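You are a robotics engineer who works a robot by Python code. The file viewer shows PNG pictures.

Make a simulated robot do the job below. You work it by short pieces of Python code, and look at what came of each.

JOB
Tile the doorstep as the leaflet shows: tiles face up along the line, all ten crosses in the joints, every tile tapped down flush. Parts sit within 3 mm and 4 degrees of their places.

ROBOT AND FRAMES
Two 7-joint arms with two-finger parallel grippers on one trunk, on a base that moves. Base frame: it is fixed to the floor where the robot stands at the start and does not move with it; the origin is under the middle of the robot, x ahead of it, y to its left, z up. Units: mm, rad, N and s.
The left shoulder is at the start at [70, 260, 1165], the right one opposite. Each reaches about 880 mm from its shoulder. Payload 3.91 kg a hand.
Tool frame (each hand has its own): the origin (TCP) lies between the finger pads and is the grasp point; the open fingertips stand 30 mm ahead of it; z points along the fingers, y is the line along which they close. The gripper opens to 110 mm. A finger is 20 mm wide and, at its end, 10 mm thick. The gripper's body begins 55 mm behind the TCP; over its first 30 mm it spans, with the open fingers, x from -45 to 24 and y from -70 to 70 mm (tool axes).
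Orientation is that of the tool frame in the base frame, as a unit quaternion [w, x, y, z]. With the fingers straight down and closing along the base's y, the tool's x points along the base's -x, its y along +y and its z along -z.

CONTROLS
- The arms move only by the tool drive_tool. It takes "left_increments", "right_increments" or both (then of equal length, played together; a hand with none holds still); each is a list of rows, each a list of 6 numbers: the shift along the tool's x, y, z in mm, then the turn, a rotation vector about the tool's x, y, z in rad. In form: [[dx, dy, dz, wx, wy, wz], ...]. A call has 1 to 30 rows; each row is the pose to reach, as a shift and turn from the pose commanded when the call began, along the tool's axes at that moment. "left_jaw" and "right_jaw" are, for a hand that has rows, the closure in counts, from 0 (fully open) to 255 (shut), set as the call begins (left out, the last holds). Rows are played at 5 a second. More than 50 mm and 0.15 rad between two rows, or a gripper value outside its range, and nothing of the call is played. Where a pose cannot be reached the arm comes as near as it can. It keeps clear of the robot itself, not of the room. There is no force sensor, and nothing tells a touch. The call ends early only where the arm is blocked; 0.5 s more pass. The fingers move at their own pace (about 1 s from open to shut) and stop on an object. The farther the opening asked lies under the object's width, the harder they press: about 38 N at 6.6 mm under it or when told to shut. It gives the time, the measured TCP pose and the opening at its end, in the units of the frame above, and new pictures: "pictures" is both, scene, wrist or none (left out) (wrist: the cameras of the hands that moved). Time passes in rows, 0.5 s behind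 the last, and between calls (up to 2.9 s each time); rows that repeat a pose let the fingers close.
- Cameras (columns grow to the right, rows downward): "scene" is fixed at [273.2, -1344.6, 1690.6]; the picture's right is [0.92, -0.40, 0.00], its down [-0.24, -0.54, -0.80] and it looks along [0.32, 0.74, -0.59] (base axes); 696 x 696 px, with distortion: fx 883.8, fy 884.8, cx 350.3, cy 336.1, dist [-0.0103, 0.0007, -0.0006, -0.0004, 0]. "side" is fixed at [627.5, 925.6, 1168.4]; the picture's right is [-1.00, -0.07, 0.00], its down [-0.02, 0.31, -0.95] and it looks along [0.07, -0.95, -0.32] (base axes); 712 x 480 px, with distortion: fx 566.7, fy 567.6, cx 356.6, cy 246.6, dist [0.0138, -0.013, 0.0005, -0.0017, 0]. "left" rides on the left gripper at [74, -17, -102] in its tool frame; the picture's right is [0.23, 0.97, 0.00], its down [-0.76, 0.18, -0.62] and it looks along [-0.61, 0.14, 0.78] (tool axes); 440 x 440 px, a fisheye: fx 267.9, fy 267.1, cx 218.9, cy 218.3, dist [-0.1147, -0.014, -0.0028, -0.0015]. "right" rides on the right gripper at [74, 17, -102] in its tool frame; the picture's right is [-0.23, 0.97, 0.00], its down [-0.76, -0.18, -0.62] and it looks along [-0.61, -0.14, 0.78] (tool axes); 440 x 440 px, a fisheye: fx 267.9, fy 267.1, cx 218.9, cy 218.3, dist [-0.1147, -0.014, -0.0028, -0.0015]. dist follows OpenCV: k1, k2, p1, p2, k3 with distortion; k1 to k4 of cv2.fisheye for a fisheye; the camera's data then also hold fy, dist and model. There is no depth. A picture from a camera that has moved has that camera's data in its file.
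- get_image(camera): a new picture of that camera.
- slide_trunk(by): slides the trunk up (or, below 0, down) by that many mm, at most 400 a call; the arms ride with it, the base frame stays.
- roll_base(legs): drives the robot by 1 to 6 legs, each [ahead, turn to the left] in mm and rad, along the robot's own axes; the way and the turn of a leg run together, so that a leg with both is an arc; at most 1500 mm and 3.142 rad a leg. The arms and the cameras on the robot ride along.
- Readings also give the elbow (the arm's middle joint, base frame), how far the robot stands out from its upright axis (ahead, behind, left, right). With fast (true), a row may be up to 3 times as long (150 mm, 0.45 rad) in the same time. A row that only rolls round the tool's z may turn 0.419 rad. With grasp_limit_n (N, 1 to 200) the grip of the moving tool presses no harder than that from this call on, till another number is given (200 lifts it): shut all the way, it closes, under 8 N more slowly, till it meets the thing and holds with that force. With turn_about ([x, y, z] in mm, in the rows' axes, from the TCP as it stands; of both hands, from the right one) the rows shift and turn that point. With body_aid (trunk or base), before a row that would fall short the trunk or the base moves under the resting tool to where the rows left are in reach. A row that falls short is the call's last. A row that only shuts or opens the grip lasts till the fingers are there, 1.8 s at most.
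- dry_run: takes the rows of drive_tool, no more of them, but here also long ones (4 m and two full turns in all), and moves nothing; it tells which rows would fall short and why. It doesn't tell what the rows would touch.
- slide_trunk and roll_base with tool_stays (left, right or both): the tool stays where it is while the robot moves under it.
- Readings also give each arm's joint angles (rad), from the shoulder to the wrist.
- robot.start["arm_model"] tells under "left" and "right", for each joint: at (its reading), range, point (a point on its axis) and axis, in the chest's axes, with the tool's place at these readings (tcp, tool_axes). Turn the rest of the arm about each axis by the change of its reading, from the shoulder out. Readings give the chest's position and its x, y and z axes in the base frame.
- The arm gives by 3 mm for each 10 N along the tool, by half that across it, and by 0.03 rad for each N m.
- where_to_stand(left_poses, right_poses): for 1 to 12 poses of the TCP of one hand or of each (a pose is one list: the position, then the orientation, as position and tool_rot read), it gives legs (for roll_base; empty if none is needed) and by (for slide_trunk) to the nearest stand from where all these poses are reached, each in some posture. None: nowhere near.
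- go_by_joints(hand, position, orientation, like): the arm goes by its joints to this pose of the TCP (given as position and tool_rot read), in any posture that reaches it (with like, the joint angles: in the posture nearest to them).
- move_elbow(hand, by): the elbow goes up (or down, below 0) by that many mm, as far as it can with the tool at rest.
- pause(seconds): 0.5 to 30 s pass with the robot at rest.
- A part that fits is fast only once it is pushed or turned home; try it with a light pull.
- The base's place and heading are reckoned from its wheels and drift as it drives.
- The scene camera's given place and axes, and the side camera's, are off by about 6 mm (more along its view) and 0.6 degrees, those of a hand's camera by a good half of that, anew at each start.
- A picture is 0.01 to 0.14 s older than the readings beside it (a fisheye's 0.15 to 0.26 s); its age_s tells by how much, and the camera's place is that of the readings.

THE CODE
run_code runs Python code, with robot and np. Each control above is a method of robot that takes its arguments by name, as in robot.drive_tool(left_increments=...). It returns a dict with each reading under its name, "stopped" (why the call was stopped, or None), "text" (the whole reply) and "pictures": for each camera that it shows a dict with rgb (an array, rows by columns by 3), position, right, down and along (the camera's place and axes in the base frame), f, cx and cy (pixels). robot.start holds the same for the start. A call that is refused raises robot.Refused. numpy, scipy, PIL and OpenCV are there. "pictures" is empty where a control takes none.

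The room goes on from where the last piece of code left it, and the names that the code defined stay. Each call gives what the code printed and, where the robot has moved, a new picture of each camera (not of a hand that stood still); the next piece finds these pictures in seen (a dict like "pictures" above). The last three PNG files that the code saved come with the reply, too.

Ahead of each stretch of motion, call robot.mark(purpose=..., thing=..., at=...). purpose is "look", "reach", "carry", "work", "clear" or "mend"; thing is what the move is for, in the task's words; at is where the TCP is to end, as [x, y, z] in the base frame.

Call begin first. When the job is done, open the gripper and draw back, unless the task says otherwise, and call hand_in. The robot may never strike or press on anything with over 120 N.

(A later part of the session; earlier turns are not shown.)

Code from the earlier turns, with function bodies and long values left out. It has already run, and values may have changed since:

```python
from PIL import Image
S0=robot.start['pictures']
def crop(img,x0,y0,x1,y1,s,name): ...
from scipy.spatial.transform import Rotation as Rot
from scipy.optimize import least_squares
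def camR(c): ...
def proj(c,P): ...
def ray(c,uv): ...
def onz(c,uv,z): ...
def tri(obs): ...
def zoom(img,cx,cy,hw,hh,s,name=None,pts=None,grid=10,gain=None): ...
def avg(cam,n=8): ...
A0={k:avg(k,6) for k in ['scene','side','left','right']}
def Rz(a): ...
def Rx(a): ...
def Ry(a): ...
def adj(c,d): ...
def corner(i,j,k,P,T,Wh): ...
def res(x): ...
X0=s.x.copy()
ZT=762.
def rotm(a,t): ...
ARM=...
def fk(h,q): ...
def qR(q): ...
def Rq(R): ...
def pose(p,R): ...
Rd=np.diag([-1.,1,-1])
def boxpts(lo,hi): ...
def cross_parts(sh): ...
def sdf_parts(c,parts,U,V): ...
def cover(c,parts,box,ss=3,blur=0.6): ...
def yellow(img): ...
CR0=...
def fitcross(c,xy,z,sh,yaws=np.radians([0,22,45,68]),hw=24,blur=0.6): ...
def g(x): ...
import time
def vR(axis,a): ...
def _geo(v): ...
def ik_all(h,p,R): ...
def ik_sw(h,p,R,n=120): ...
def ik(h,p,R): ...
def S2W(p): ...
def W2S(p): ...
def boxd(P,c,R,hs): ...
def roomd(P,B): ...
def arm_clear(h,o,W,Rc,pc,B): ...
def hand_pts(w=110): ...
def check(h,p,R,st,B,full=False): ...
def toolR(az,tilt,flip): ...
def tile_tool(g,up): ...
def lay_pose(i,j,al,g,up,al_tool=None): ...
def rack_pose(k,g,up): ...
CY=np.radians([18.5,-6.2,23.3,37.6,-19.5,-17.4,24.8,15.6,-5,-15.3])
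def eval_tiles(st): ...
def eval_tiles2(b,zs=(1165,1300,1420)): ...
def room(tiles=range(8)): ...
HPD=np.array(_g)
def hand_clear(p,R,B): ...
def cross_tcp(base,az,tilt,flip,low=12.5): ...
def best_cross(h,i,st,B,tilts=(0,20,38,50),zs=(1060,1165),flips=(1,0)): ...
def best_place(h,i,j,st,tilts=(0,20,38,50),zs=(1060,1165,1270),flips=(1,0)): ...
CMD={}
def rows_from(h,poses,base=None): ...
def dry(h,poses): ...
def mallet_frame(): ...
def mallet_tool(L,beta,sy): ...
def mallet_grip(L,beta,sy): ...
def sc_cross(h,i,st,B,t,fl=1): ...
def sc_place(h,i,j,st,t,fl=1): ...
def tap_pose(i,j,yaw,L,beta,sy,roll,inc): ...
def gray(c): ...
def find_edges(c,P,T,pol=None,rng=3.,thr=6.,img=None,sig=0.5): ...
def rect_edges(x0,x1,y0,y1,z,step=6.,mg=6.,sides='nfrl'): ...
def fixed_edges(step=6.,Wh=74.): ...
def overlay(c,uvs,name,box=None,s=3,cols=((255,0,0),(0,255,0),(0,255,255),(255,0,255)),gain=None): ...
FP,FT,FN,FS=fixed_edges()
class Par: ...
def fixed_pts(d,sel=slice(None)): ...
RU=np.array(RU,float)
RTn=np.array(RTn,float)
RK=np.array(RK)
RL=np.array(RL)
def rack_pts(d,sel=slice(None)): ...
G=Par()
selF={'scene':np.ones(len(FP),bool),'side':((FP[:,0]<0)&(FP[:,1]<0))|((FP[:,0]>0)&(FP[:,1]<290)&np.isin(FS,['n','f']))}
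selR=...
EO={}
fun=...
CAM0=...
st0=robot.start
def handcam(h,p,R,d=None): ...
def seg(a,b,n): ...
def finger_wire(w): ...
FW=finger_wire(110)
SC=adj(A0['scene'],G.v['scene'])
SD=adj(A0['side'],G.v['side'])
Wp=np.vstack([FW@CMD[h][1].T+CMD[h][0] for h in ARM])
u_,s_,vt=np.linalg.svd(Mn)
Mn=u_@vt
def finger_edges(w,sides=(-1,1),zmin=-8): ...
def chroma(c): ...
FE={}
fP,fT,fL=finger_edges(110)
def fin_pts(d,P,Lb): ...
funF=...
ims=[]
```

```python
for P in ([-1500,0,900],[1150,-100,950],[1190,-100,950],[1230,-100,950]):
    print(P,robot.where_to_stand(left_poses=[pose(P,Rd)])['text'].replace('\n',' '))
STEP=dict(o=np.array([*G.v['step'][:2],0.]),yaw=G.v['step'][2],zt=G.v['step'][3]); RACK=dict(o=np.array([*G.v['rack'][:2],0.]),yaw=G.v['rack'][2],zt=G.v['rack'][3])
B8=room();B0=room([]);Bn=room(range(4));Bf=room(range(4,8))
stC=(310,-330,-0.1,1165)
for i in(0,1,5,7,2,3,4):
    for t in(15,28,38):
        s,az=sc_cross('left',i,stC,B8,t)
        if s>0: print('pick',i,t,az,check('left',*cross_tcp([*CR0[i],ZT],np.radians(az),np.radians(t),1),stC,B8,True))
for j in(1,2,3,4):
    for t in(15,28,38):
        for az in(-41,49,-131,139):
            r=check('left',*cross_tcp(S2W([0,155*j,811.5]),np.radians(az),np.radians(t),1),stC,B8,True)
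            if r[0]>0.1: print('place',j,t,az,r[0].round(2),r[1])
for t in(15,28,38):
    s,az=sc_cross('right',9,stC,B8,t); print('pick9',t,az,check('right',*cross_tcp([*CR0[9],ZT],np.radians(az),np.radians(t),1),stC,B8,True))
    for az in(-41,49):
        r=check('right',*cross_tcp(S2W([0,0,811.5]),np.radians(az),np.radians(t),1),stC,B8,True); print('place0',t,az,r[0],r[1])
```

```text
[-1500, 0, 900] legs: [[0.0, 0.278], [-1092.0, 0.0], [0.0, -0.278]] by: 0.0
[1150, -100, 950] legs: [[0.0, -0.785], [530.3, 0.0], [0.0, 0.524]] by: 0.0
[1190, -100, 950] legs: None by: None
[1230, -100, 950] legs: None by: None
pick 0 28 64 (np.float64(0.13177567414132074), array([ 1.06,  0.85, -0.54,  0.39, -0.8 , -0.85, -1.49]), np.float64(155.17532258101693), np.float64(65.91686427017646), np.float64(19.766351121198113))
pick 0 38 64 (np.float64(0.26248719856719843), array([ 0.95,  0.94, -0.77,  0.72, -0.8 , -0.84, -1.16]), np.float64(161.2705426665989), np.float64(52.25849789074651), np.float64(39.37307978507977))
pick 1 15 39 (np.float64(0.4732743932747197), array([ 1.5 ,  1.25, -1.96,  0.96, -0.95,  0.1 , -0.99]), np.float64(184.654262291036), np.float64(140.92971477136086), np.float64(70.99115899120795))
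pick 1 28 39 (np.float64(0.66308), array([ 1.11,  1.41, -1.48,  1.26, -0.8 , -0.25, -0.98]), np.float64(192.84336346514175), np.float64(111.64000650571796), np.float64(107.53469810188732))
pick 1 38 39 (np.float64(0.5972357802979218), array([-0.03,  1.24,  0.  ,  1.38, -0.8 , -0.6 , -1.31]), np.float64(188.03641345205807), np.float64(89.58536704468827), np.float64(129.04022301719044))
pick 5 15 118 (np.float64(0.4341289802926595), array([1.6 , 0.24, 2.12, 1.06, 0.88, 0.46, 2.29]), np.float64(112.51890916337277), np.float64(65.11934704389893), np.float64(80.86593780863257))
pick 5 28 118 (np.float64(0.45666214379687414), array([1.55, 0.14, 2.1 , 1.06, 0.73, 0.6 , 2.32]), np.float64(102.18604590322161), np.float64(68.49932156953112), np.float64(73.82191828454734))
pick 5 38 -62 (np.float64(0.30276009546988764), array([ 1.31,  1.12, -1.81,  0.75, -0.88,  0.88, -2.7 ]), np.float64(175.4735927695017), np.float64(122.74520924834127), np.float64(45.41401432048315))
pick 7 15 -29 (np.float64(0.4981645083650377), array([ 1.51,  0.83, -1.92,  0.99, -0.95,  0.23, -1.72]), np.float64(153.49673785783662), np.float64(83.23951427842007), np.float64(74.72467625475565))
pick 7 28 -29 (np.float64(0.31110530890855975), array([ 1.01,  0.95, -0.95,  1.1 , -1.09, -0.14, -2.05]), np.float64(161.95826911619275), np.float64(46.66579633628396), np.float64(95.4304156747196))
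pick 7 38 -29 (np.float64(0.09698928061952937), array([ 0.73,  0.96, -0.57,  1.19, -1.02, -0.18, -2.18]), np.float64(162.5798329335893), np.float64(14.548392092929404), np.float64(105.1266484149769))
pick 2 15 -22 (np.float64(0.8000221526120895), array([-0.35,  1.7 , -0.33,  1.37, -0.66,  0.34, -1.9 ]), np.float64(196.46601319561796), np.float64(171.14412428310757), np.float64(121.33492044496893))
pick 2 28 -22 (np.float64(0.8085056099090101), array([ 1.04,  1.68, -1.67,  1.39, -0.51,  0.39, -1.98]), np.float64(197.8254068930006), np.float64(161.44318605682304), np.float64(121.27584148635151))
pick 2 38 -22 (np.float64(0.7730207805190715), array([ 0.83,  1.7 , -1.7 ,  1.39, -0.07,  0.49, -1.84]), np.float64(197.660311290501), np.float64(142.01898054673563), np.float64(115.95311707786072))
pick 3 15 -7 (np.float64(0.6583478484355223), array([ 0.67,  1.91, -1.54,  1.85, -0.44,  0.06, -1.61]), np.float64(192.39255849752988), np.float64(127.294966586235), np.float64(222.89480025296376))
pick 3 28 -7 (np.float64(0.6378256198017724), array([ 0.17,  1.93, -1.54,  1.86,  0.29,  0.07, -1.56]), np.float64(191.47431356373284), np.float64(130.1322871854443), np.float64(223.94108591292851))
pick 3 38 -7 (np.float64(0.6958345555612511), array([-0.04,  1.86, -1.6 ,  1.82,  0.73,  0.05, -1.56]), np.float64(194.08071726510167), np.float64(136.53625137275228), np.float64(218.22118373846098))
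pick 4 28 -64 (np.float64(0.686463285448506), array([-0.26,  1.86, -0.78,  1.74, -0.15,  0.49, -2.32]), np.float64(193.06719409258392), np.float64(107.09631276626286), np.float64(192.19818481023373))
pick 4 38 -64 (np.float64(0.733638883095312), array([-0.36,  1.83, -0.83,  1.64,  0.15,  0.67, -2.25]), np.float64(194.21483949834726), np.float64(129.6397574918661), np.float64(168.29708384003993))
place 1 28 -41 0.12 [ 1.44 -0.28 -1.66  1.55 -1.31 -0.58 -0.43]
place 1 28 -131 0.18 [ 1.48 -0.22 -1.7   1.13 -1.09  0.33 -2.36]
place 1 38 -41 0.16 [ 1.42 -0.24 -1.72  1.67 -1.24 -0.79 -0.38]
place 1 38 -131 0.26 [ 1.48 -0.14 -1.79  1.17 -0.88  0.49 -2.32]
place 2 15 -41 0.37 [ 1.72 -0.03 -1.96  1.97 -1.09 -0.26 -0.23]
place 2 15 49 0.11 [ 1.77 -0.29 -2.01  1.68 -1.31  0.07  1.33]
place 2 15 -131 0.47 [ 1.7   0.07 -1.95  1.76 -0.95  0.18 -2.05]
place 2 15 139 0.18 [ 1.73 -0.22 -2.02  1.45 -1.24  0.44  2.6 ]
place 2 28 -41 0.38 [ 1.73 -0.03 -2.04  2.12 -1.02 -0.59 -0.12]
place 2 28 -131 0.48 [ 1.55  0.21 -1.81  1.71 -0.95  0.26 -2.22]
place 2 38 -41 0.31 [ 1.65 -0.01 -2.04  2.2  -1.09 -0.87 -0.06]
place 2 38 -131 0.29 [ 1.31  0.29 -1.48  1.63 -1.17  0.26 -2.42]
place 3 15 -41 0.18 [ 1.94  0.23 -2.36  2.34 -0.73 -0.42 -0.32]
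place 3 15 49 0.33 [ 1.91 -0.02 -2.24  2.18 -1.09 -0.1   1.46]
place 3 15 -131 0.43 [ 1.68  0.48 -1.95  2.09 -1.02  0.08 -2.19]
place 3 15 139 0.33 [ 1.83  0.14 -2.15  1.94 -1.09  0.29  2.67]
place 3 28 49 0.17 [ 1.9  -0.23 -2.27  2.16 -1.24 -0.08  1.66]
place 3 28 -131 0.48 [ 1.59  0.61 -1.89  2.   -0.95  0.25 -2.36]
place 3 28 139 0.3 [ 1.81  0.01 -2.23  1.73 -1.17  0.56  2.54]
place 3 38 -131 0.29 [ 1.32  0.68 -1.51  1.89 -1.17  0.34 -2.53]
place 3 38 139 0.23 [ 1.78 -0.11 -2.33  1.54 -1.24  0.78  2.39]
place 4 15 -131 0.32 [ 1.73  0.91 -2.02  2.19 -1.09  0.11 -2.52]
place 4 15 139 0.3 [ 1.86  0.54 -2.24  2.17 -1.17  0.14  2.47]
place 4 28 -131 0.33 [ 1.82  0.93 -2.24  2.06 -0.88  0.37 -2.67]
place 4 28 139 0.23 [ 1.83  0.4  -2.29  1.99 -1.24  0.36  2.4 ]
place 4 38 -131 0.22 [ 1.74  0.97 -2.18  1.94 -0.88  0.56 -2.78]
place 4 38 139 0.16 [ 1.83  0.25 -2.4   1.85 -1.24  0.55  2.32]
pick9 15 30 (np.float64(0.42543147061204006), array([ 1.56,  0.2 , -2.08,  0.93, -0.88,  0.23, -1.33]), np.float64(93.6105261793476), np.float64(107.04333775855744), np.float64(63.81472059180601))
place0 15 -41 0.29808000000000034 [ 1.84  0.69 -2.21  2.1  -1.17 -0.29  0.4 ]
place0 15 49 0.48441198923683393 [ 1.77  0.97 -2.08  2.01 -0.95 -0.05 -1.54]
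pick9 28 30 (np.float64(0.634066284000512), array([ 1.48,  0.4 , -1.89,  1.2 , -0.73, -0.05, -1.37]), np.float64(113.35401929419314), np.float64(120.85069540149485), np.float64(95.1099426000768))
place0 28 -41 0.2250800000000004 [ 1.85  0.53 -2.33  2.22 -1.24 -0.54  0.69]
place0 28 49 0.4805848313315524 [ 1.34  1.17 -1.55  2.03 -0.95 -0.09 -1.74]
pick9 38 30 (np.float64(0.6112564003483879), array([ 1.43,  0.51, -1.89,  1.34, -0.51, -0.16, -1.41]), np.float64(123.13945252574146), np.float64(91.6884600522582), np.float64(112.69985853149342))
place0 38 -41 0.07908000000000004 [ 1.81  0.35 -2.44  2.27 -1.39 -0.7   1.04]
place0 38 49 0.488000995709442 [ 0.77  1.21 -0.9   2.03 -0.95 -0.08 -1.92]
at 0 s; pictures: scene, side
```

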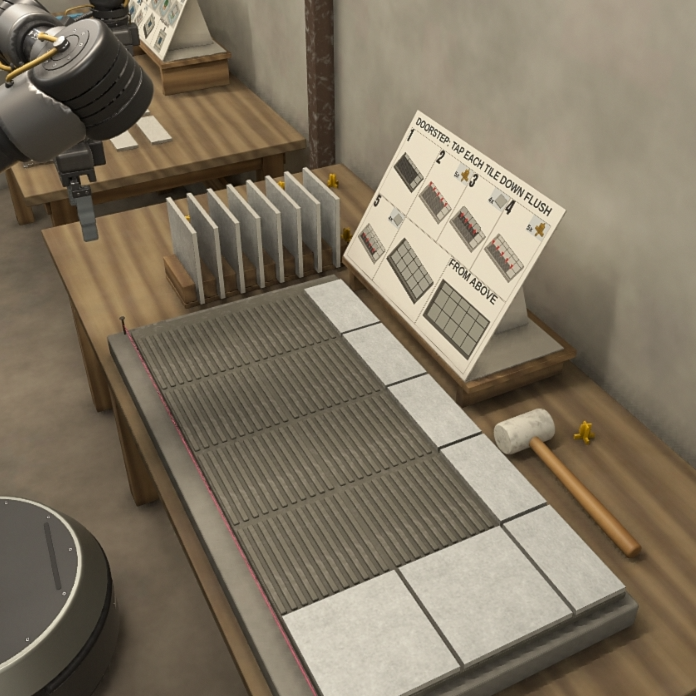

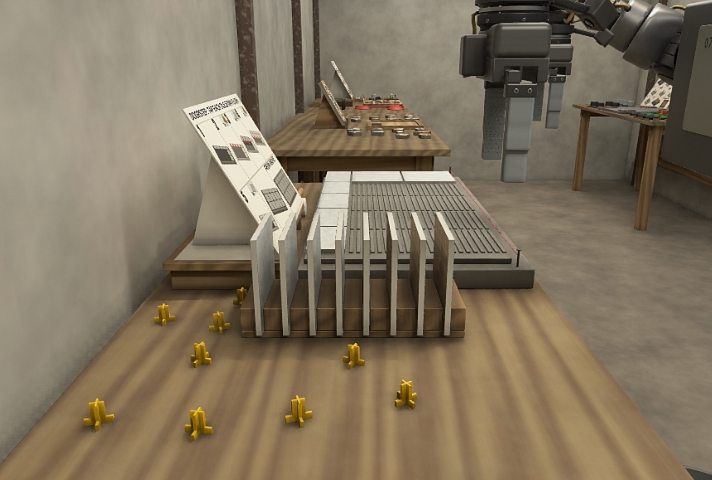

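```python
CMDr={h:[CMD[h][0].copy(),CMD[h][1].copy()] for h in ARM}
LAST=robot.start; LOG=[]
def keep(r):
    global LAST; LAST=r; LOG.append({k:v for k,v in r.items() if k not in('pictures','text')}); LOG[-1]['cmd']={h:[a.copy() for a in CMDr[h]] for h in ARM}; LOG[-1]['stand']=STAND; return r
STAND=0; keep(robot.start)
# sweep check of the hands on the way
L=494;th=1.434;rad=L/th;mn=1e9
path=[(0,0,a) for a in np.linspace(0,-1.534,20)]+[(rad*(np.sin(-1.534+a)-np.sin(-1.534)),-rad*(np.cos(-1.534+a)-np.cos(-1.534)),-1.534+a) for a in np.linspace(0,th,20)]
for x,y,a in path:
    for h in ARM:
        P=np.vstack([HPD,FW])@CMDr[h][1].T+CMDr[h][0]; mn=min(mn,roomd(P@Rz(a).T+[x,y,0],B8).min())
print(path[-1],mn)
robot.mark(purpose='reach',thing='crosses',at=[865,-28,1090])
STAND=1
r=keep(robot.roll_base(legs=[[0,-1.534],[494,1.434]])); print(r['text'])
```

```text
(np.float64(309.8660386341876), np.float64(-330.09677396866107), np.float64(-0.10000000000000009)) 68.02719731938603
t: 8.2
left_position: [868.4, -77.3, 1088.6]
left_tool_rot: [0.0, 0.068, 0.998, 0.0]
left_grip_width: 109.9
left_joint angles: [2.281, 0.693, -2.117, 1.682, -1.463, 0.517, 2.44]
left_elbow: [680.3, 76.2, 1354.6]
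right_position: [649.3, -526.7, 1082.3]
right_tool_rot: [0.0, 0.069, 0.998, 0.0]
right_grip_width: 110.1
right_joint angles: [2.072, 0.356, -1.454, 2.288, -1.461, 0.541, -2.721]
right_elbow: [639.0, -772.0, 1343.7]
trunk travel left (down, up): [-675.0, 265.0]
robot x, y, heading: [302.0, -356.8, -0.135]
stands out: [576.0, 284.0, 564.0, 432.0]
chest position: [303.8, -358.2, 1165.1]
chest axes: [[0.9905, -0.1373, 0.0001], [0.1373, 0.9905, 0.0001], [-0.0001, -0.0001, 1.0]]
cut short: leg 2
at 8 s; pictures: scene, right, left, side
```

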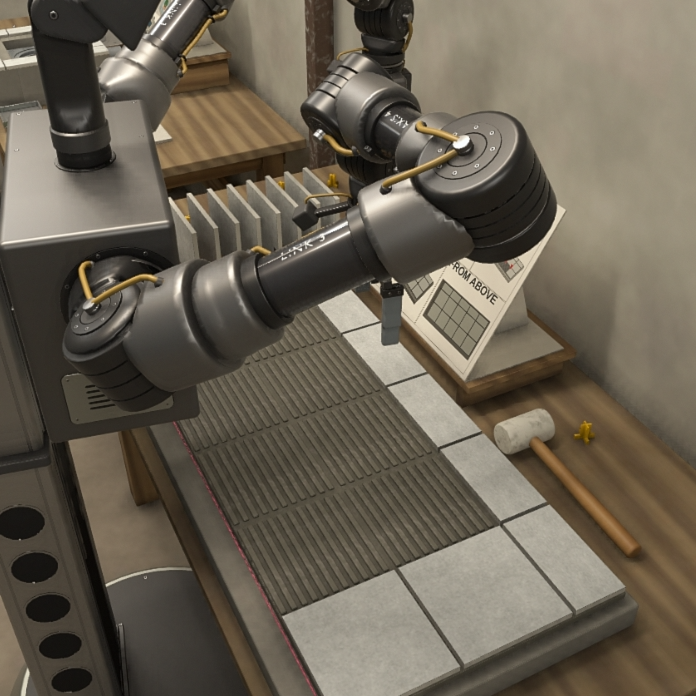

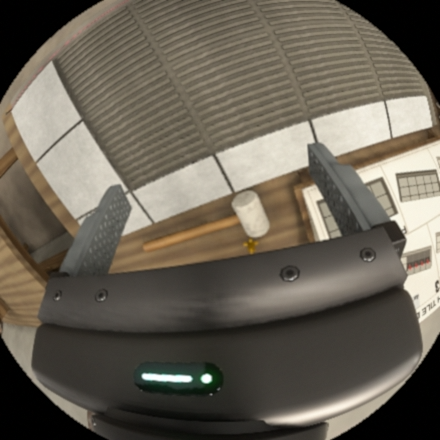

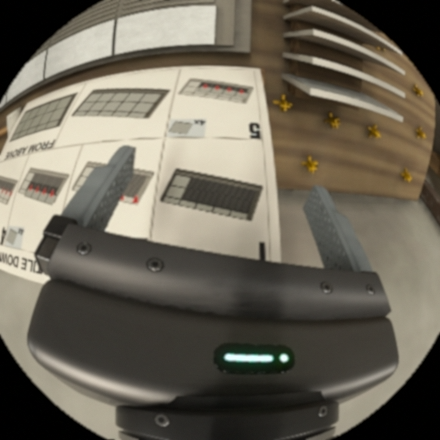

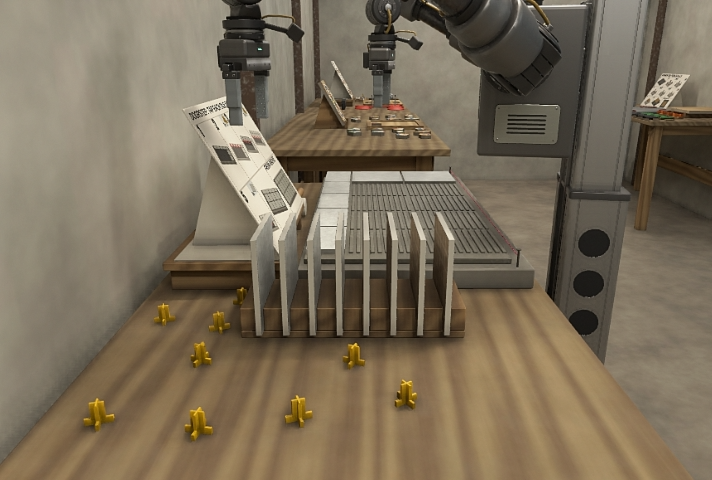

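```python
print(repr(r['stopped']),[k for k in r if k not in robot.start])
F1={k:avg(k,6) for k in('scene','side','left','right')}
d=np.abs(F1['side']['rgb']-A0['side']['rgb']).mean(2); d2=np.abs(F1['scene']['rgb']-A0['scene']['rgb']).mean(2)
Image.fromarray(np.clip(np.vstack([d[:,:696],d2])*6,0,255).astype(np.uint8)).save('a.png')
ims=[]
for h in ARM:
    c=handcam(h,np.array(r[h+'_position']),qR(r[h+'_tool_rot']),G.v['m'+h]); c['rgb']=F1[h]['rgb']; ims.append(overlay(c,[proj(c,rack_pts(G.v)[np.isin(RL,['top-1','top+1'])]),proj(c,fixed_pts(G.v)),proj(c,np.c_[CR0,np.full(10,790)])],None,(0,0,440,270),3))
Image.fromarray(ims[0]).save('b.png');Image.fromarray(ims[1]).save('c.png')
```

```text
None ['cut short']
at 8 s; pictures: a.png, b.png, c.png
```

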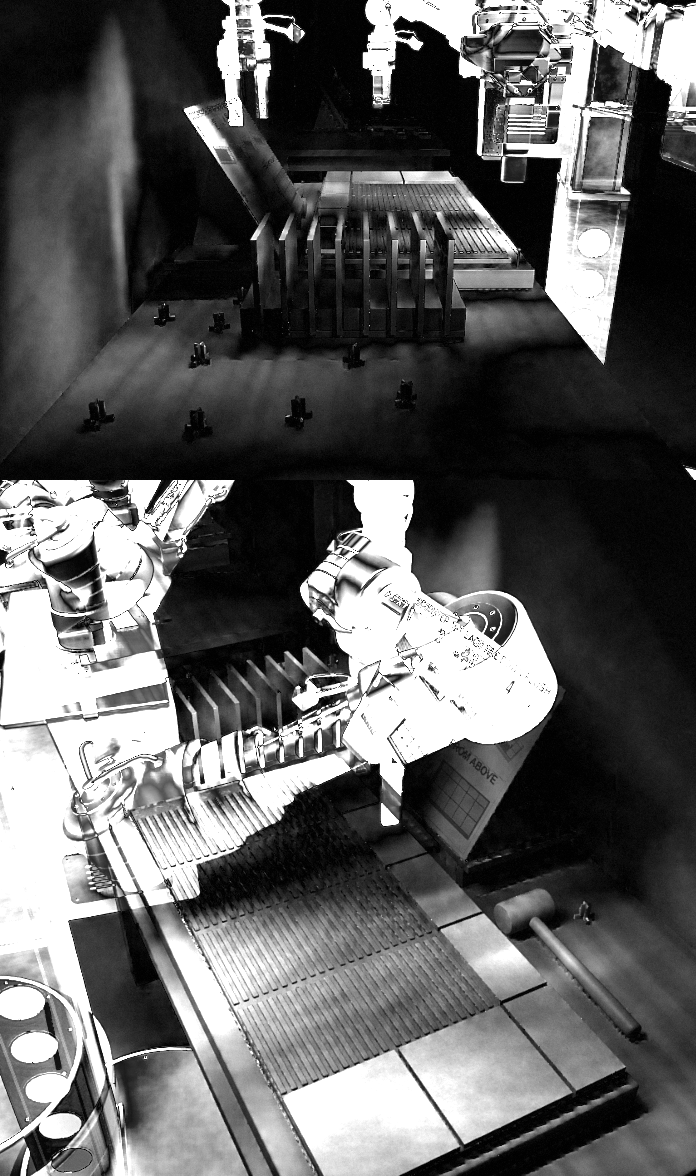

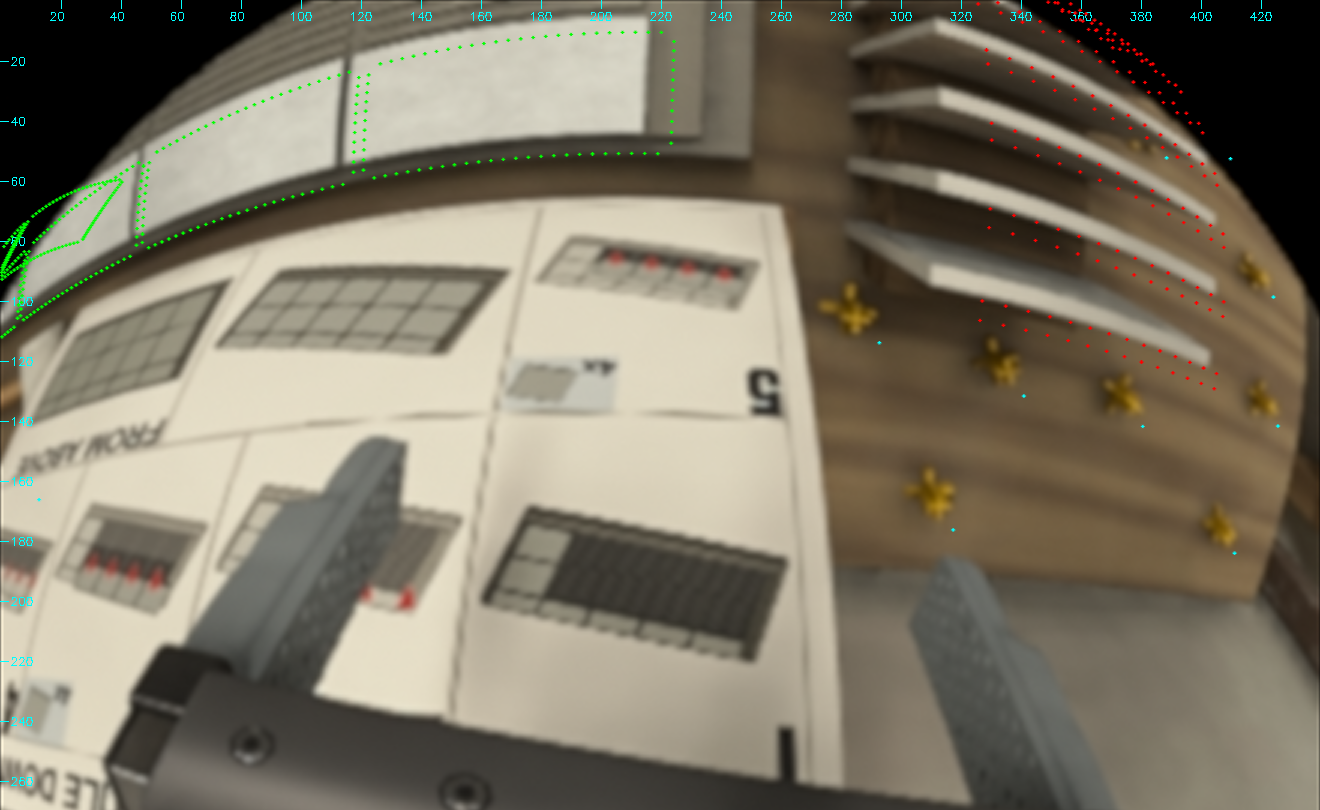

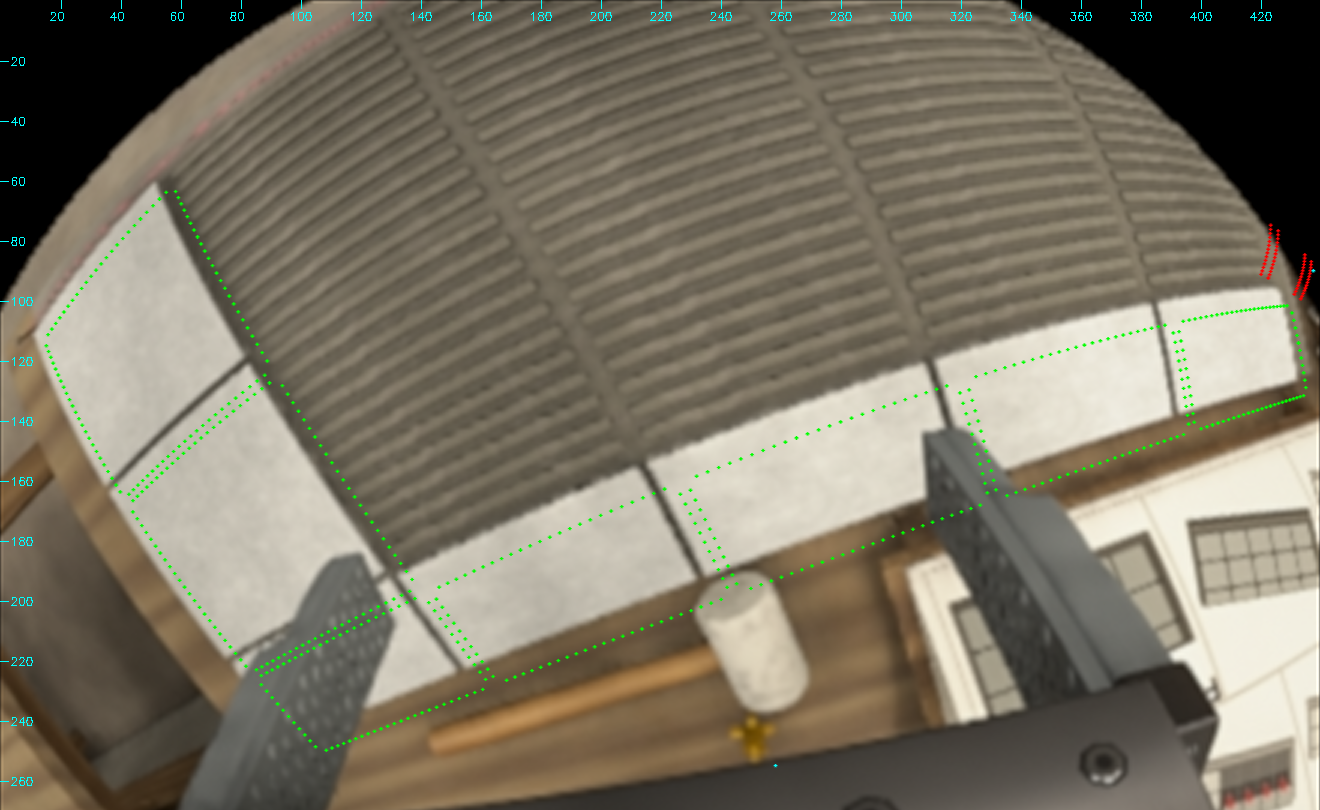

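```python
def ray_hit(o,P,box,shrink=0.):
    c,R,hs=box; a=(o-c)@R; b=(P-c)@R; d=b-a; d=np.where(np.abs(d)<1e-9,1e-9,d); hs=hs-shrink
    t1=(-hs-a)/d;t2=(hs-a)/d; tn=np.minimum(t1,t2).max(1); tf=np.maximum(t1,t2).min(1)
    return (tn<tf)&(tf>0)&(tn<1-1.5/np.linalg.norm(d,axis=1))
def hand_boxes(p,R,w,mg=2.):
    B=[(p+R@[-10,0,-88],R,np.array([35+mg,72+mg,45+mg]))]
    for s in(-1,1):
        B+=[(p+R@[0,s*(w/2+5),15],R,np.array([10,5,15])+mg),(p+R@[0,s*(w/2+9),-25],R,np.array([10.5,9,29])+mg),(p+R@[0,s*(w/2+10),-50],R,np.array([13,13,10])+mg)]
    return B
def in_view(c,P):
    d=P-c['position']; cs=d@np.array(c['along'])/np.linalg.norm(d,axis=1)
    if c['model']!='fisheye': return cs>0.3
    uv=proj(c,P); return (cs>np.cos(1.05))&(np.hypot(uv[:,0]-c['cx'],uv[:,1]-c['cy'])<218)
def visible(c,P,B):
    ok=in_view(c,P)
    for b in B: ok&=~ray_hit(c['position'],P,b)
    return ok
def odo(stand):
    L=[l for l in LOG if l['stand']==stand]; p=np.mean([l['chest position'][:2] for l in L],0); a=np.mean([np.arctan2(l['chest axes'][1][0],l['chest axes'][0][0]) for l in L]); return p,a
print(r['chest axes'],odo(1))
```

```text
[[0.9905, -0.1373, 0.0001], [0.1373, 0.9905, 0.0001], [-0.0001, -0.0001, 1.0]] (array([ 303.8, -358.2]), np.float64(0.13773913321275646))
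at 8 s; pictures: none, as the robot has not moved
```

```python
def odo(stand):
    L=[l for l in LOG if l['stand']==stand]; p=np.mean([l['chest position'][:2] for l in L],0); a=np.mean([np.arctan2(l['chest axes'][0][1],l['chest axes'][0][0]) for l in L]); return p,a
def read_r(h,l=None):
    l=l or LOG[-1]; p,a=odo(l['stand']); return Rz(-a)@(np.array(l[h+'_position'])-[*p,0]),Rz(-a)@qR(l[h+'_tool_rot'])
def rv(v): return Rot.from_rotvec(v).as_matrix()
G.add('z0',[0.],5.); G.add('tilt',[0.,0.],0.002)
G.add('st0',[0,0,0.],[5,5,0.01]); G.add('st1',[319,-343,-0.1377],[30,30,0.05])
for h in ARM: G.add('c'+h,np.zeros(6),[.7,.7,.7,.001,.001,.001])
def r2w(h,p,R,d=None,stand=None):
    d=d or G.v; s=d['st%d'%(STAND if stand is None else stand)]; c=d['c'+h]; Rc=rv(c[3:]); o=np.array([400,0,1000.])
    p=Rc@(p-o)+o+c[:3]; R=Rc@R; Rs=Rz(s[2]); p=Rs@p+[s[0],s[1],d['z0'][0]]; Rt=rv([*d['tilt'],0]); o=np.array([700,-300,820.])
    return Rt@(p-o)+o,Rt@Rs@R
def w2r(h,p,R):
    p0,R0=r2w(h,np.zeros(3),np.eye(3)); return R0.T@(p-p0),R0.T@R
def cmdw(h): return r2w(h,*CMDr[h])
FR=[]
def add_frame(h,c,w,cmd=None,stand=None,tiles=None,occl=()):
    f=dict(h=h,c=c,w=w,cmd=[a.copy() for a in (cmd or CMDr[h])],stand=STAND if stand is None else stand,key='f%d'%len(FR),tiles=list(INRACK if tiles is None else tiles),occl=list(occl),laid=dict(LAID),log=len(LOG)-1)
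    G.add(f['key'],np.zeros(6),[.6,.6,.6,.002,.002,.002]); FR.append(f); return f
def fpose(f,d=None):
    d=d or G.v; p,R=r2w(f['h'],*f['cmd'],d,f['stand']); e=d[f['key']]; return p+e[:3],rv(e[3:])@R
def fcam(f,d=None,img=False):
    d=d or G.v; c=handcam(f['h'],*fpose(f,d),d['m'+f['h']])
    if img: c['rgb']=f['c']['rgb']; c['g']=gray(f['c'])
    return c
INRACK=list(range(8)); LAID={}
RTOP=np.isin(RL,['top-1','top+1','e-1','e+1']); RN=np.c_[-RU[:,0],np.where(RU[:,0]==0,-RU[:,1],0),0*RU[:,0]]
def measure(f,rng=2.5,other=()):
    c=fcam(f,img=True); Ry_=Rz(G.v['step'][2]); B=hand_boxes(*fpose(f),f['w'])+room(f['tiles'])[2:]+f['occl']
    P=fixed_pts(G.v); ok,uv,n,b=find_edges(c,P,FT@Ry_.T,FN@Ry_.T,rng=rng,thr=8,sig=0.7); ok&=visible(c,P,B)
    P=rack_pts(G.v); ok2,uv2,n2,b2=find_edges(c,P,RTn@Ry_.T,RN@Ry_.T,rng=rng,thr=8,sig=0.7); ok2&=RTOP&np.isin(RK,f['tiles'])&visible(c,P+[0,0,1.],B)
    f['E']=(ok,uv[ok],n[ok],ok2,uv2[ok2],n2[ok2]); return f
def fres(f,d):
    ok,uv,n,ok2,uv2,n2=f['E']; c=fcam(f,d); b=d['bias'+f['h']][0]; r=[]
    if ok.any(): r.append((((proj(c,fixed_pts(d,ok))-uv)*n).sum(1)-b)/0.5)
    if ok2.any(): r.append((((proj(c,rack_pts(d,ok2))-uv2)*n2).sum(1)-d['bias'+f['h']][1])/0.7)
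    if 'F' in f:
        P,Lb,uv,n=f['F']; r.append(((proj(handcam(f['h'],np.zeros(3),np.eye(3),d['m'+f['h']]),fin_pts(d,P,Lb))-uv)*n).sum(1)/0.9)
    return r or [np.zeros(1)]
def meas_fingers(f,rng=2.):
    h=f['h']; fP,fT,fL=finger_edges(f['w']); c=handcam(h,np.zeros(3),np.eye(3),G.v['m'+h]); c['rgb']=f['c']['rgb']
    ok,uv,n,b=find_edges(c,fin_pts(G.v,fP,fL),fT,None,rng=rng,thr=5,img=c['rgb'].astype(float)@[0.6,0.4,0],sig=0.8); f['F']=(fP[ok],fL[ok],uv[ok],n[ok])
for h in ARM: G.add('bias'+h,[0.,0.],0.3)
INIT={h:[CMD[h][0].copy(),CMD[h][1].copy()] for h in ARM}
for st_,A in((0,A0),(1,F1)):
    for h in ARM: f=add_frame(h,A[h],110,stand=st_)
for rg in(5,3,2):
    for f in FR: measure(f,rg if f['stand'] else 2.5)
    G.solve(lambda d:sum([fres(f,d) for f in FR],[]),['st0','st1','z0'])
    print(G.v['st0'],G.v['st1'],G.v['z0'],G.rms)
def showf(f,name=None,box=(0,0,440,280),s=3,extra=None,gain=None):
    c=fcam(f,img=True); ok,uv,n,ok2,uv2,n2=f['E']
    return overlay(c,[np.vstack([proj(c,fixed_pts(G.v,ok)) if ok.any() else np.zeros((0,2)),proj(c,rack_pts(G.v,ok2)) if ok2.any() else np.zeros((0,2))]),np.vstack([uv,uv2])]+([proj(c,extra)] if extra is not None else []),name,box,s,gain=gain)
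showf(FR[2],'a.png');showf(FR[3],'b.png')
```

```text
[-0.66 -3.14  0.  ] [ 315.55 -346.49   -0.13] [3.25] 0.7205731331519727
[-0.69 -3.13  0.  ] [ 315.28 -347.08   -0.13] [3.23] 0.775407107394562
[-0.68 -3.14  0.  ] [ 315.28 -347.1    -0.13] [3.23] 0.7767445769926625
at 8 s; pictures: a.png, b.png
```

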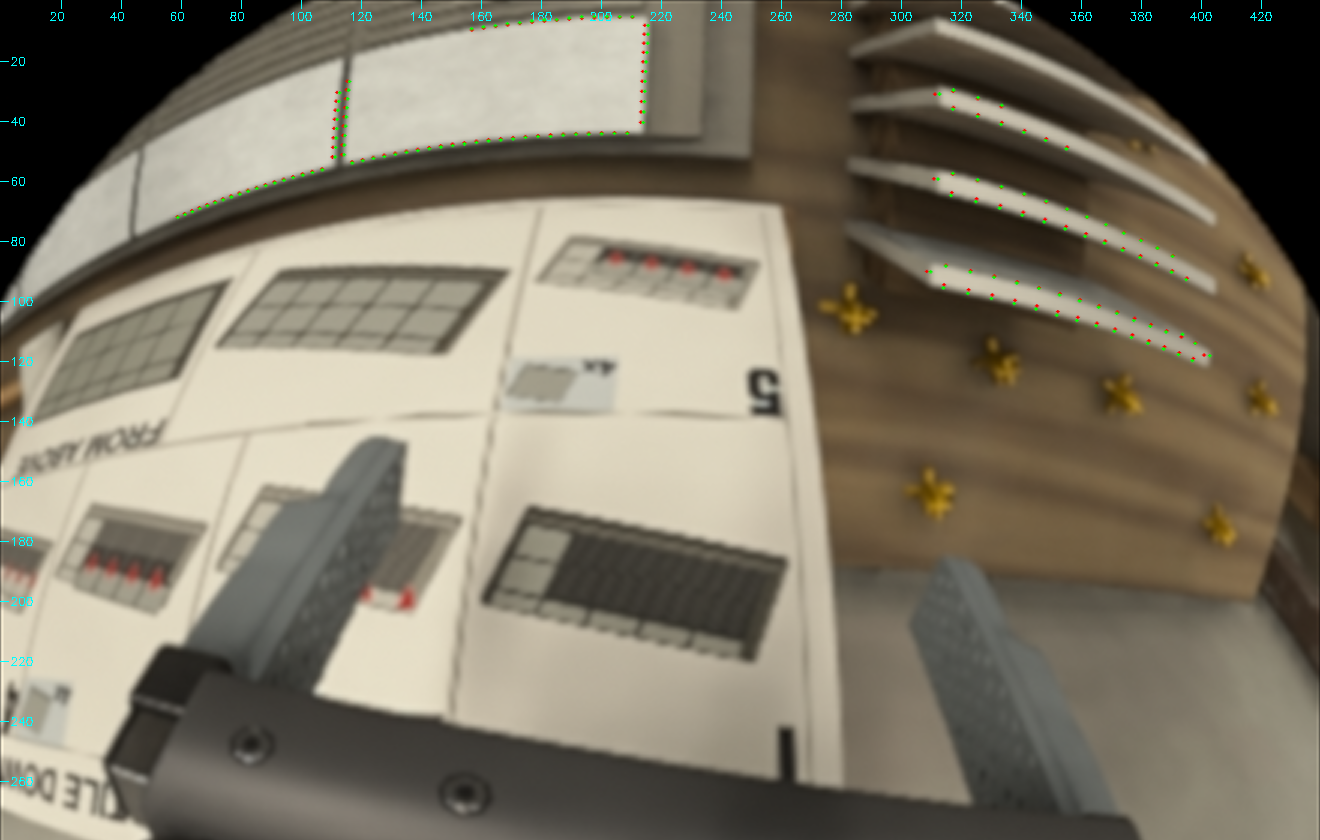

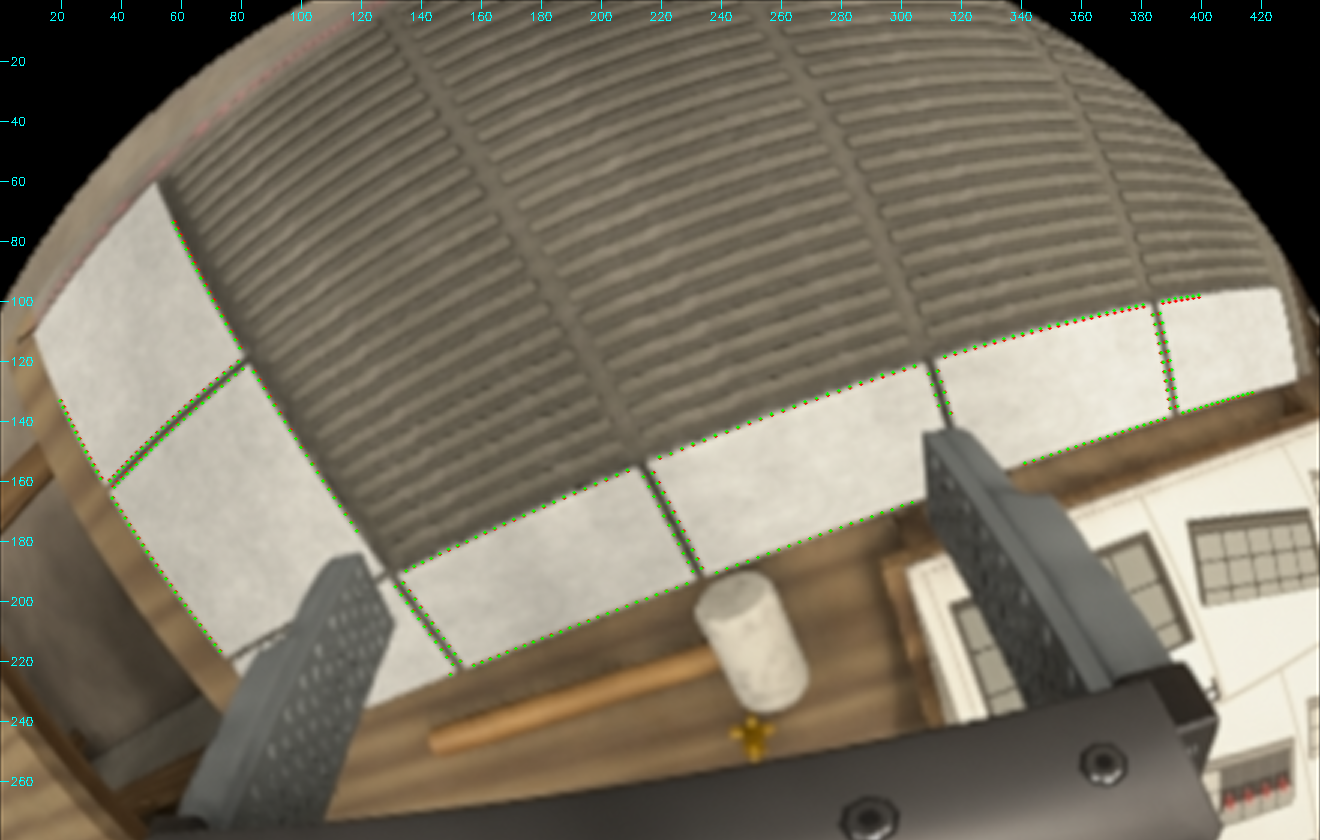

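```python
def in_view(c,P):
    d=P-c['position']; cs=d@np.array(c['along'])/np.linalg.norm(d,axis=1)
    if c['model']!='fisheye': return cs>0.3
    uv=proj(c,P); return (cs>np.cos(1.12))&(np.hypot(uv[:,0]-c['cx'],uv[:,1]-c['cy'])<236)
def fixed_res(d):
    r=[]
    for nm,(ok,uv,n,ok2,uv2,n2) in EO.items():
        c=adj(A0[nm],d[nm]); r+=[((proj(c,fixed_pts(d,ok))-uv)*n).sum(1)/(0.2 if nm=='scene' else 0.4),((proj(c,rack_pts(d,ok2))-uv2)*n2).sum(1)/0.3]
    return r
def finger0_res(d): return [a/1.5 for a in funF(d)]
def full_ba(frames=None,verbose=True,remeasure=True):
    frames=frames or FR
    if remeasure:
        for f in frames: measure(f,2.)
    keys=['dim','rack','scene','side','mleft','mright','round','z0','tilt','cleft','cright','biasleft','biasright']+['st%d'%s for s in sorted({f['stand'] for f in frames})]+[f['key'] for f in frames]
    G.solve(lambda d:fixed_res(d)+finger0_res(d)+sum([fres(f,d) for f in frames],[]),keys,nfev=8)
    global SC,SD; SC=adj(A0['scene'],G.v['scene']);SD=adj(A0['side'],G.v['side'])
    if verbose:
        with np.printoptions(precision=4):
            for k in keys: print(k,G.v[k],G.sd[k] if k[0]!='f' else '')
        print('rms',G.rms)
for f in FR[2:]: meas_fingers(f)
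t0=time.time(); full_ba(verbose=False); full_ba(); print(time.time()-t0)
for h in ARM:
    for l in LOG: p,R=read_r(h,l); print(h,p-l['cmd'][h][0],Rot.from_matrix(R@l['cmd'][h][1].T).as_rotvec()*1000)
```

```text
dim [155.3428 149.7883  74.6571   8.313    0.0987] [0.2598 0.2524 0.1324 0.0457 0.1491]
rack [549.2748  84.8498   0.0694 922.12    40.063 ] [0.3849 1.3098 0.0006 0.3153 0.0672]
scene [ 5.5246 -0.8882  1.04    0.0034  0.0009  0.0074] [0.8566 1.0824 1.4871 0.0002 0.0003 0.0001]
side [-5.5103  2.4973 -1.0328  0.0037 -0.0016  0.0025] [0.4303 2.6995 0.8112 0.0003 0.0006 0.0002]
mleft [ 1.1717 -2.7163 -4.2776  0.0069 -0.0021  0.0019] [0.4728 0.3672 0.5109 0.0021 0.0026 0.0021]
mright [-3.7082  2.8116  2.1077 -0.0021 -0.0003  0.0022] [0.44   0.3414 0.3322 0.0018 0.0024 0.0018]
round [0.5604 0.2717 1.0975] [0.3354 0.7053 0.3203]
z0 [2.9145] [0.9623]
tilt [-0.0001  0.001 ] [0.0014 0.0016]
cleft [-0.2775 -0.2088  0.0925 -0.0003 -0.0002  0.0002] [0.6485 0.6398 0.6342 0.001  0.001  0.001 ]
cright [ 0.241   0.1865 -0.0354 -0.0001  0.0001 -0.0001] [0.6506 0.6339 0.633  0.001  0.001  0.001 ]
biasleft [0.1783 0.2857] [0.0447 0.0502]
biasright [0.0787 0.    ] [0.0258 0.3   ]
st0 [-1.7665 -1.0645  0.007 ] [1.2785 2.1838 0.0021]
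st1 [ 315.406  -345.7778   -0.1293] [0.8882 1.3059 0.0019]
f0 [-0.0051  0.144   0.2703 -0.0002  0.      0.0004] 
f1 [-0.02   -0.1593  0.0651  0.0005  0.0007 -0.0003] 
f2 [-0.2364 -0.2692 -0.202  -0.0015 -0.0002 -0.0002] 
f3 [ 0.2346  0.2681 -0.0913 -0.0008 -0.0005 -0.0003] 
rms 0.4022525631849737
8.196099042892456
left [ 0.3 -0.1 -0.3] [2.  0.1 0.2]
left [-1.62 -0.04 -1.4 ] [-0.    0.1   1.88]
right [ 1.  -0.9  0. ] [ 1.4 -2.  -0.3]
right [-1.74  0.83  0.8 ] [-0.6   0.   -0.62]
at 8 s; pictures: none, as the robot has not moved
```

```python
def make_path(start,wps,win=2.0,wmax=0.13):
    "wps: (p,R,v mm per row); corners are blended and the ends eased"
    n=16; P=[start[0]]; Q=[Rot.from_matrix(start[1]).as_quat()]; p0,R0=start
    for w in wps:
        p1,R1=np.asarray(w[0],float),w[1]; v=w[2] if len(w)>2 else 44.; wm=w[3] if len(w)>3 else wmax
        a=Rot.from_matrix(R0.T@R1).as_rotvec(); T=max(np.linalg.norm(p1-p0)/v,np.linalg.norm(a)/wm,0.2); m=int(np.ceil(T*n))
        for k in range(1,m+1):
            P.append(p0+(p1-p0)*k/m); q=Rot.from_matrix(R0@rv(a*k/m)).as_quat(); Q.append(q if q@Q[-1]>0 else -q)
        p0,R0=p1,R1
    X=np.c_[np.array(P),np.array(Q)]; k=max(1,int(win*n)); X=np.vstack([np.repeat(X[:1],k-1,0),X,np.repeat(X[-1:],k-1,0)])
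    X=np.stack([np.convolve(X[:,i],np.ones(k)/k,'valid') for i in range(7)],1); N=max(1,int(np.ceil((len(X)-1)/n))); t=np.linspace(0,len(X)-1,N+1)[1:]
    X=np.stack([np.interp(t,np.arange(len(X)),X[:,i]) for i in range(7)],1)
    return [(x[:3],Rot.from_quat(x[3:]).as_matrix()) for x in X]
def stand_now(z=None):
    s=G.v['st%d'%STAND]; return (s[0],s[1],s[2],(LAST['chest position'][2] if z is None else z)+G.v['z0'][0])
def vet(h,path,B=None,st=None,extra=None,every=1):
    B=B or room(INRACK); st=st or stand_now(); out=[]
    for p,R in path[::every]+path[-1:]:
        Rc=Rz(st[2]); pc=np.array([st[0],st[1],st[3]]); pl=(p-pc)@Rc; Rl=Rc.T@R; o=ik(h,pl,Rl)
        if o is None: out.append([-1,0,0,hand_clear(p,R,B),0,99]); continue
        dc,dr=arm_clear(h,o,pl-190*Rl[:,2],Rc,pc,B); k=o[:,13].argmax()
        out.append([o[k,13],dc.max(),dr[o[:,9]>o[:,9].max()-400].min(),hand_clear(p,R,B),o[k,6],99 if extra is None else roomd(extra@R.T+p,B).min()])
    o=np.array(out); print('%s %d rows: joint margin %.2f, chest %.0f, arm-room %.0f, hand-room %.0f, load-room %.0f, q7 %.2f..%.2f'%(h,len(path),*o[:,:4].min(0),o[:,5].min(),o[0,4],o[-1,4]),'max q7 step %.2f'%np.abs(np.diff(o[:,4])).max() if len(o)>1 else ''); return o
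def dryp(paths,k=None):
    a={}
    for h,path in paths.items():
        s=k or int(np.ceil(len(path)/30)); pp=path[::-1][::s][::-1]; a[h+'_increments']=rows_from(h,[w2r(h,*x) for x in pp],CMDr[h])
    r=robot.dry_run(**a); print('dry:',r['text']); return r
def jaw(w): return int(np.clip(round(255*(1-w/110)),0,255))
def play(paths,jaws={},verbose=True,**kw):
    n=max(len(p) for p in paths.values()); paths={h:[w2r(h,*x) for x in p+[p[-1]]*(n-len(p))] for h,p in paths.items()}
    nc=int(np.ceil(n/30)); cuts=np.linspace(0,n,nc+1).round().astype(int)
    for a,b in zip(cuts[:-1],cuts[1:]):
        args={h+'_increments':rows_from(h,p[a:b],CMDr[h]) for h,p in paths.items()}
        if a==0: args.update({h+'_jaw':j for h,j in jaws.items()})
        r=robot.drive_tool(**args,**kw)
        for h,p in paths.items(): CMDr[h]=[p[b-1][0].copy(),p[b-1][1].copy()]
        keep(r); odd={k:v for k,v in r.items() if k not in robot.start}
        if r['stopped'] or odd: print('!!',r['text']); 
        if r['stopped']: break
    if verbose:
        for h in paths:
            p,R=read_r(h); print(h,'t',r['t'],'err',p-CMDr[h][0],'mrad',Rot.from_matrix(R@CMDr[h][1].T).as_rotvec()*1000,'w',r[h+'_grip_width'],'q',r[h+'_joint angles'],'chest z',r['chest position'][2])
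    return r
def at(p): return [float(round(v,1)) for v in p]
ZT=762.2; sh=[16,8,4,8,28,2]
CRX=np.c_[CR0,CY]
for i in range(10):
    if i==8: continue
    c=dict(SD if i<9 else SC); x,cst,f,a,box=fitcross(c,CR0[i],ZT,sh,yaws=[CY[i]],hw=22 if i<4 else 16); CRX[i]=x; print(i,x[:2],np.degrees(x[2]))
for k,ids in((2,(0,1,5,6,7,8)),(3,(9,)),(0,(2,3))):
    c=fcam(FR[k],img=True)
    for i in ids:
        x,cst,f,a,box=fitcross(c,CRX[i,:2],ZT,sh,yaws=[CRX[i,2]],hw=14,blur=1.0); print('hand',i,x[:2],np.degrees(x[2]))
        if i==8: CRX[i]=x
```

```text
0 [962.76 387.13] 18.799632116512345
1 [841.09 396.9 ] -5.838507842549025
2 [732.22 366.46] 23.588284680438267
3 [606.21 323.36] 37.901114641182346
4 [677.68 233.39] -19.280466670747384
5 [890.19 244.47] -17.106173700131936
6 [894.78 145.29] 24.642731652704352
7 [991.76 122.2 ] 16.30336795094393
9 [ 998.06 -562.59] -15.059815141436196
hand 0 [965.5  381.76] 19.70858186130521
hand 1 [843.18 390.46] -11.422697002019074
hand 5 [892.06 236.96] -16.665510438475675
hand 6 [896.26 137.2 ] 25.27036993212712
hand 7 [993.67 114.98] 16.22470274679854
hand 8 [885.45  41.13] 4.410942181579528
hand 9 [ 996.29 -559.55] -13.04037453705232
hand 2 [731.27 361.88] 23.361187314513085
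hand 3 [605.16 318.93] 38.489920691557
at 8 s; pictures: none, as the robot has not moved
```

```python
CRX[0]=[965.3,382,np.radians(19)];CRX[1]=[843,391,np.radians(-7)];CRX[2]=[731.3,362,np.radians(23.5)];CRX[3]=[605.3,319,np.radians(38)];CRX[4]=[677.5,228,np.radians(-19.3)]
CRX[5]=[892,237.5,np.radians(-17)];CRX[6]=[896,137.8,np.radians(25)];CRX[7]=[993.5,115.3,np.radians(16.2)];CRX[9]=[997,-561.5,np.radians(-14)]
def cyl_sil(c,A,Bq,r0,r1,ts):
    P=[];T=[]; ax=(Bq-A)/np.linalg.norm(Bq-A)
    for t in ts:
        C=A+(Bq-A)*t; r=r0+(r1-r0)*t; v=c['position']-C; v=v-(v@ax)*ax; D=np.linalg.norm(v); v/=D; w=np.cross(ax,v); cs=r/D
        for s in(-1,1): P.append(C+r*(cs*v+s*np.sqrt(1-cs*cs)*w)); T.append(ax)
    return P,T
def circ(C,ax,r,ang):
    e1=np.cross(ax,[0,0,1.]); e1/=np.linalg.norm(e1); e2=np.cross(e1,ax)
    return [C+r*(np.cos(a)*e1+np.sin(a)*e2) for a in ang],[-np.sin(a)*e1+np.cos(a)*e2 for a in ang]
def mal_geom(m):
    H=m[:3]; F=Rz(m[3])@Rx(m[4])@Ry(m[5]); return H,F
def mal_pts(c,m,s):
    H,F=mal_geom(m); R_,Lh,r0,r1,Lg=s; P=[];T=[]
    for a,b in (cyl_sil(c,H-F[:,0]*Lh,H+F[:,0]*Lh,R_,R_,np.linspace(.12,.88,8)),cyl_sil(c,H-F[:,1]*R_,H-F[:,1]*Lg,r0,r1,np.linspace(.08,.94,16)),
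                circ(H+F[:,0]*Lh,F[:,0],R_-1.5,np.radians(np.linspace(20,130,8))),circ(H-F[:,1]*Lg,F[:,1],r1-1,np.radians([60,90,120])*(-1 if c['model']!='fisheye' else 1)),circ(H-F[:,0]*Lh,F[:,0],R_-1.5,np.radians(np.linspace(-130,-50,5)))): P+=a;T+=b
    return np.array(P),np.array(T)
G.add('mal',[908,-534,787,0.03,0.05,0.],[10,10,3,.1,.1,.002]); G.add('mals',[25,43,10,11.5,255],[2,3,2,2,10])
cams=[SC,fcam(FR[3],img=True)]
for rg in(4,2.5,1.5):
    Ms=[]
    for c in cams:
        P,T=mal_pts(c,G.v['mal'],G.v['mals']); ok,uv,n,b=find_edges(c,P,T,None,rng=rg,thr=6,img=c['rgb'][...,0].astype(float)); Ms.append((ok,uv[ok],n[ok]))
    G.solve(lambda d:[((proj(c,mal_pts(c,d['mal'],d['mals'])[0][ok])-uv)*n).sum(1)/0.4 for c,(ok,uv,n) in zip(cams,Ms)],['mal','mals'])
with np.printoptions(precision=3): print(G.v['mal'],G.v['mals'],G.sd,G.rms)
a=overlay(cams[0],[proj(cams[0],mal_pts(cams[0],G.v['mal'],G.v['mals'])[0]),Ms[0][1]],'a.png',(485,400,650,565),6)
b=overlay(cams[1],[proj(cams[1],mal_pts(cams[1],G.v['mal'],G.v['mals'])[0]),Ms[1][1]],'b.png',(130,180,280,260),7)
```

```text
[ 906.362 -533.466  784.727    0.087    0.077    0.001] [ 24.875  39.614   7.999   9.88  254.935] {'mal': array([0.26 , 0.172, 0.272, 0.002, 0.003, 0.002]), 'mals': array([0.127, 0.246, 0.2  , 0.198, 0.454])} 0.9678144871248211
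at 8 s; pictures: a.png, b.png
```

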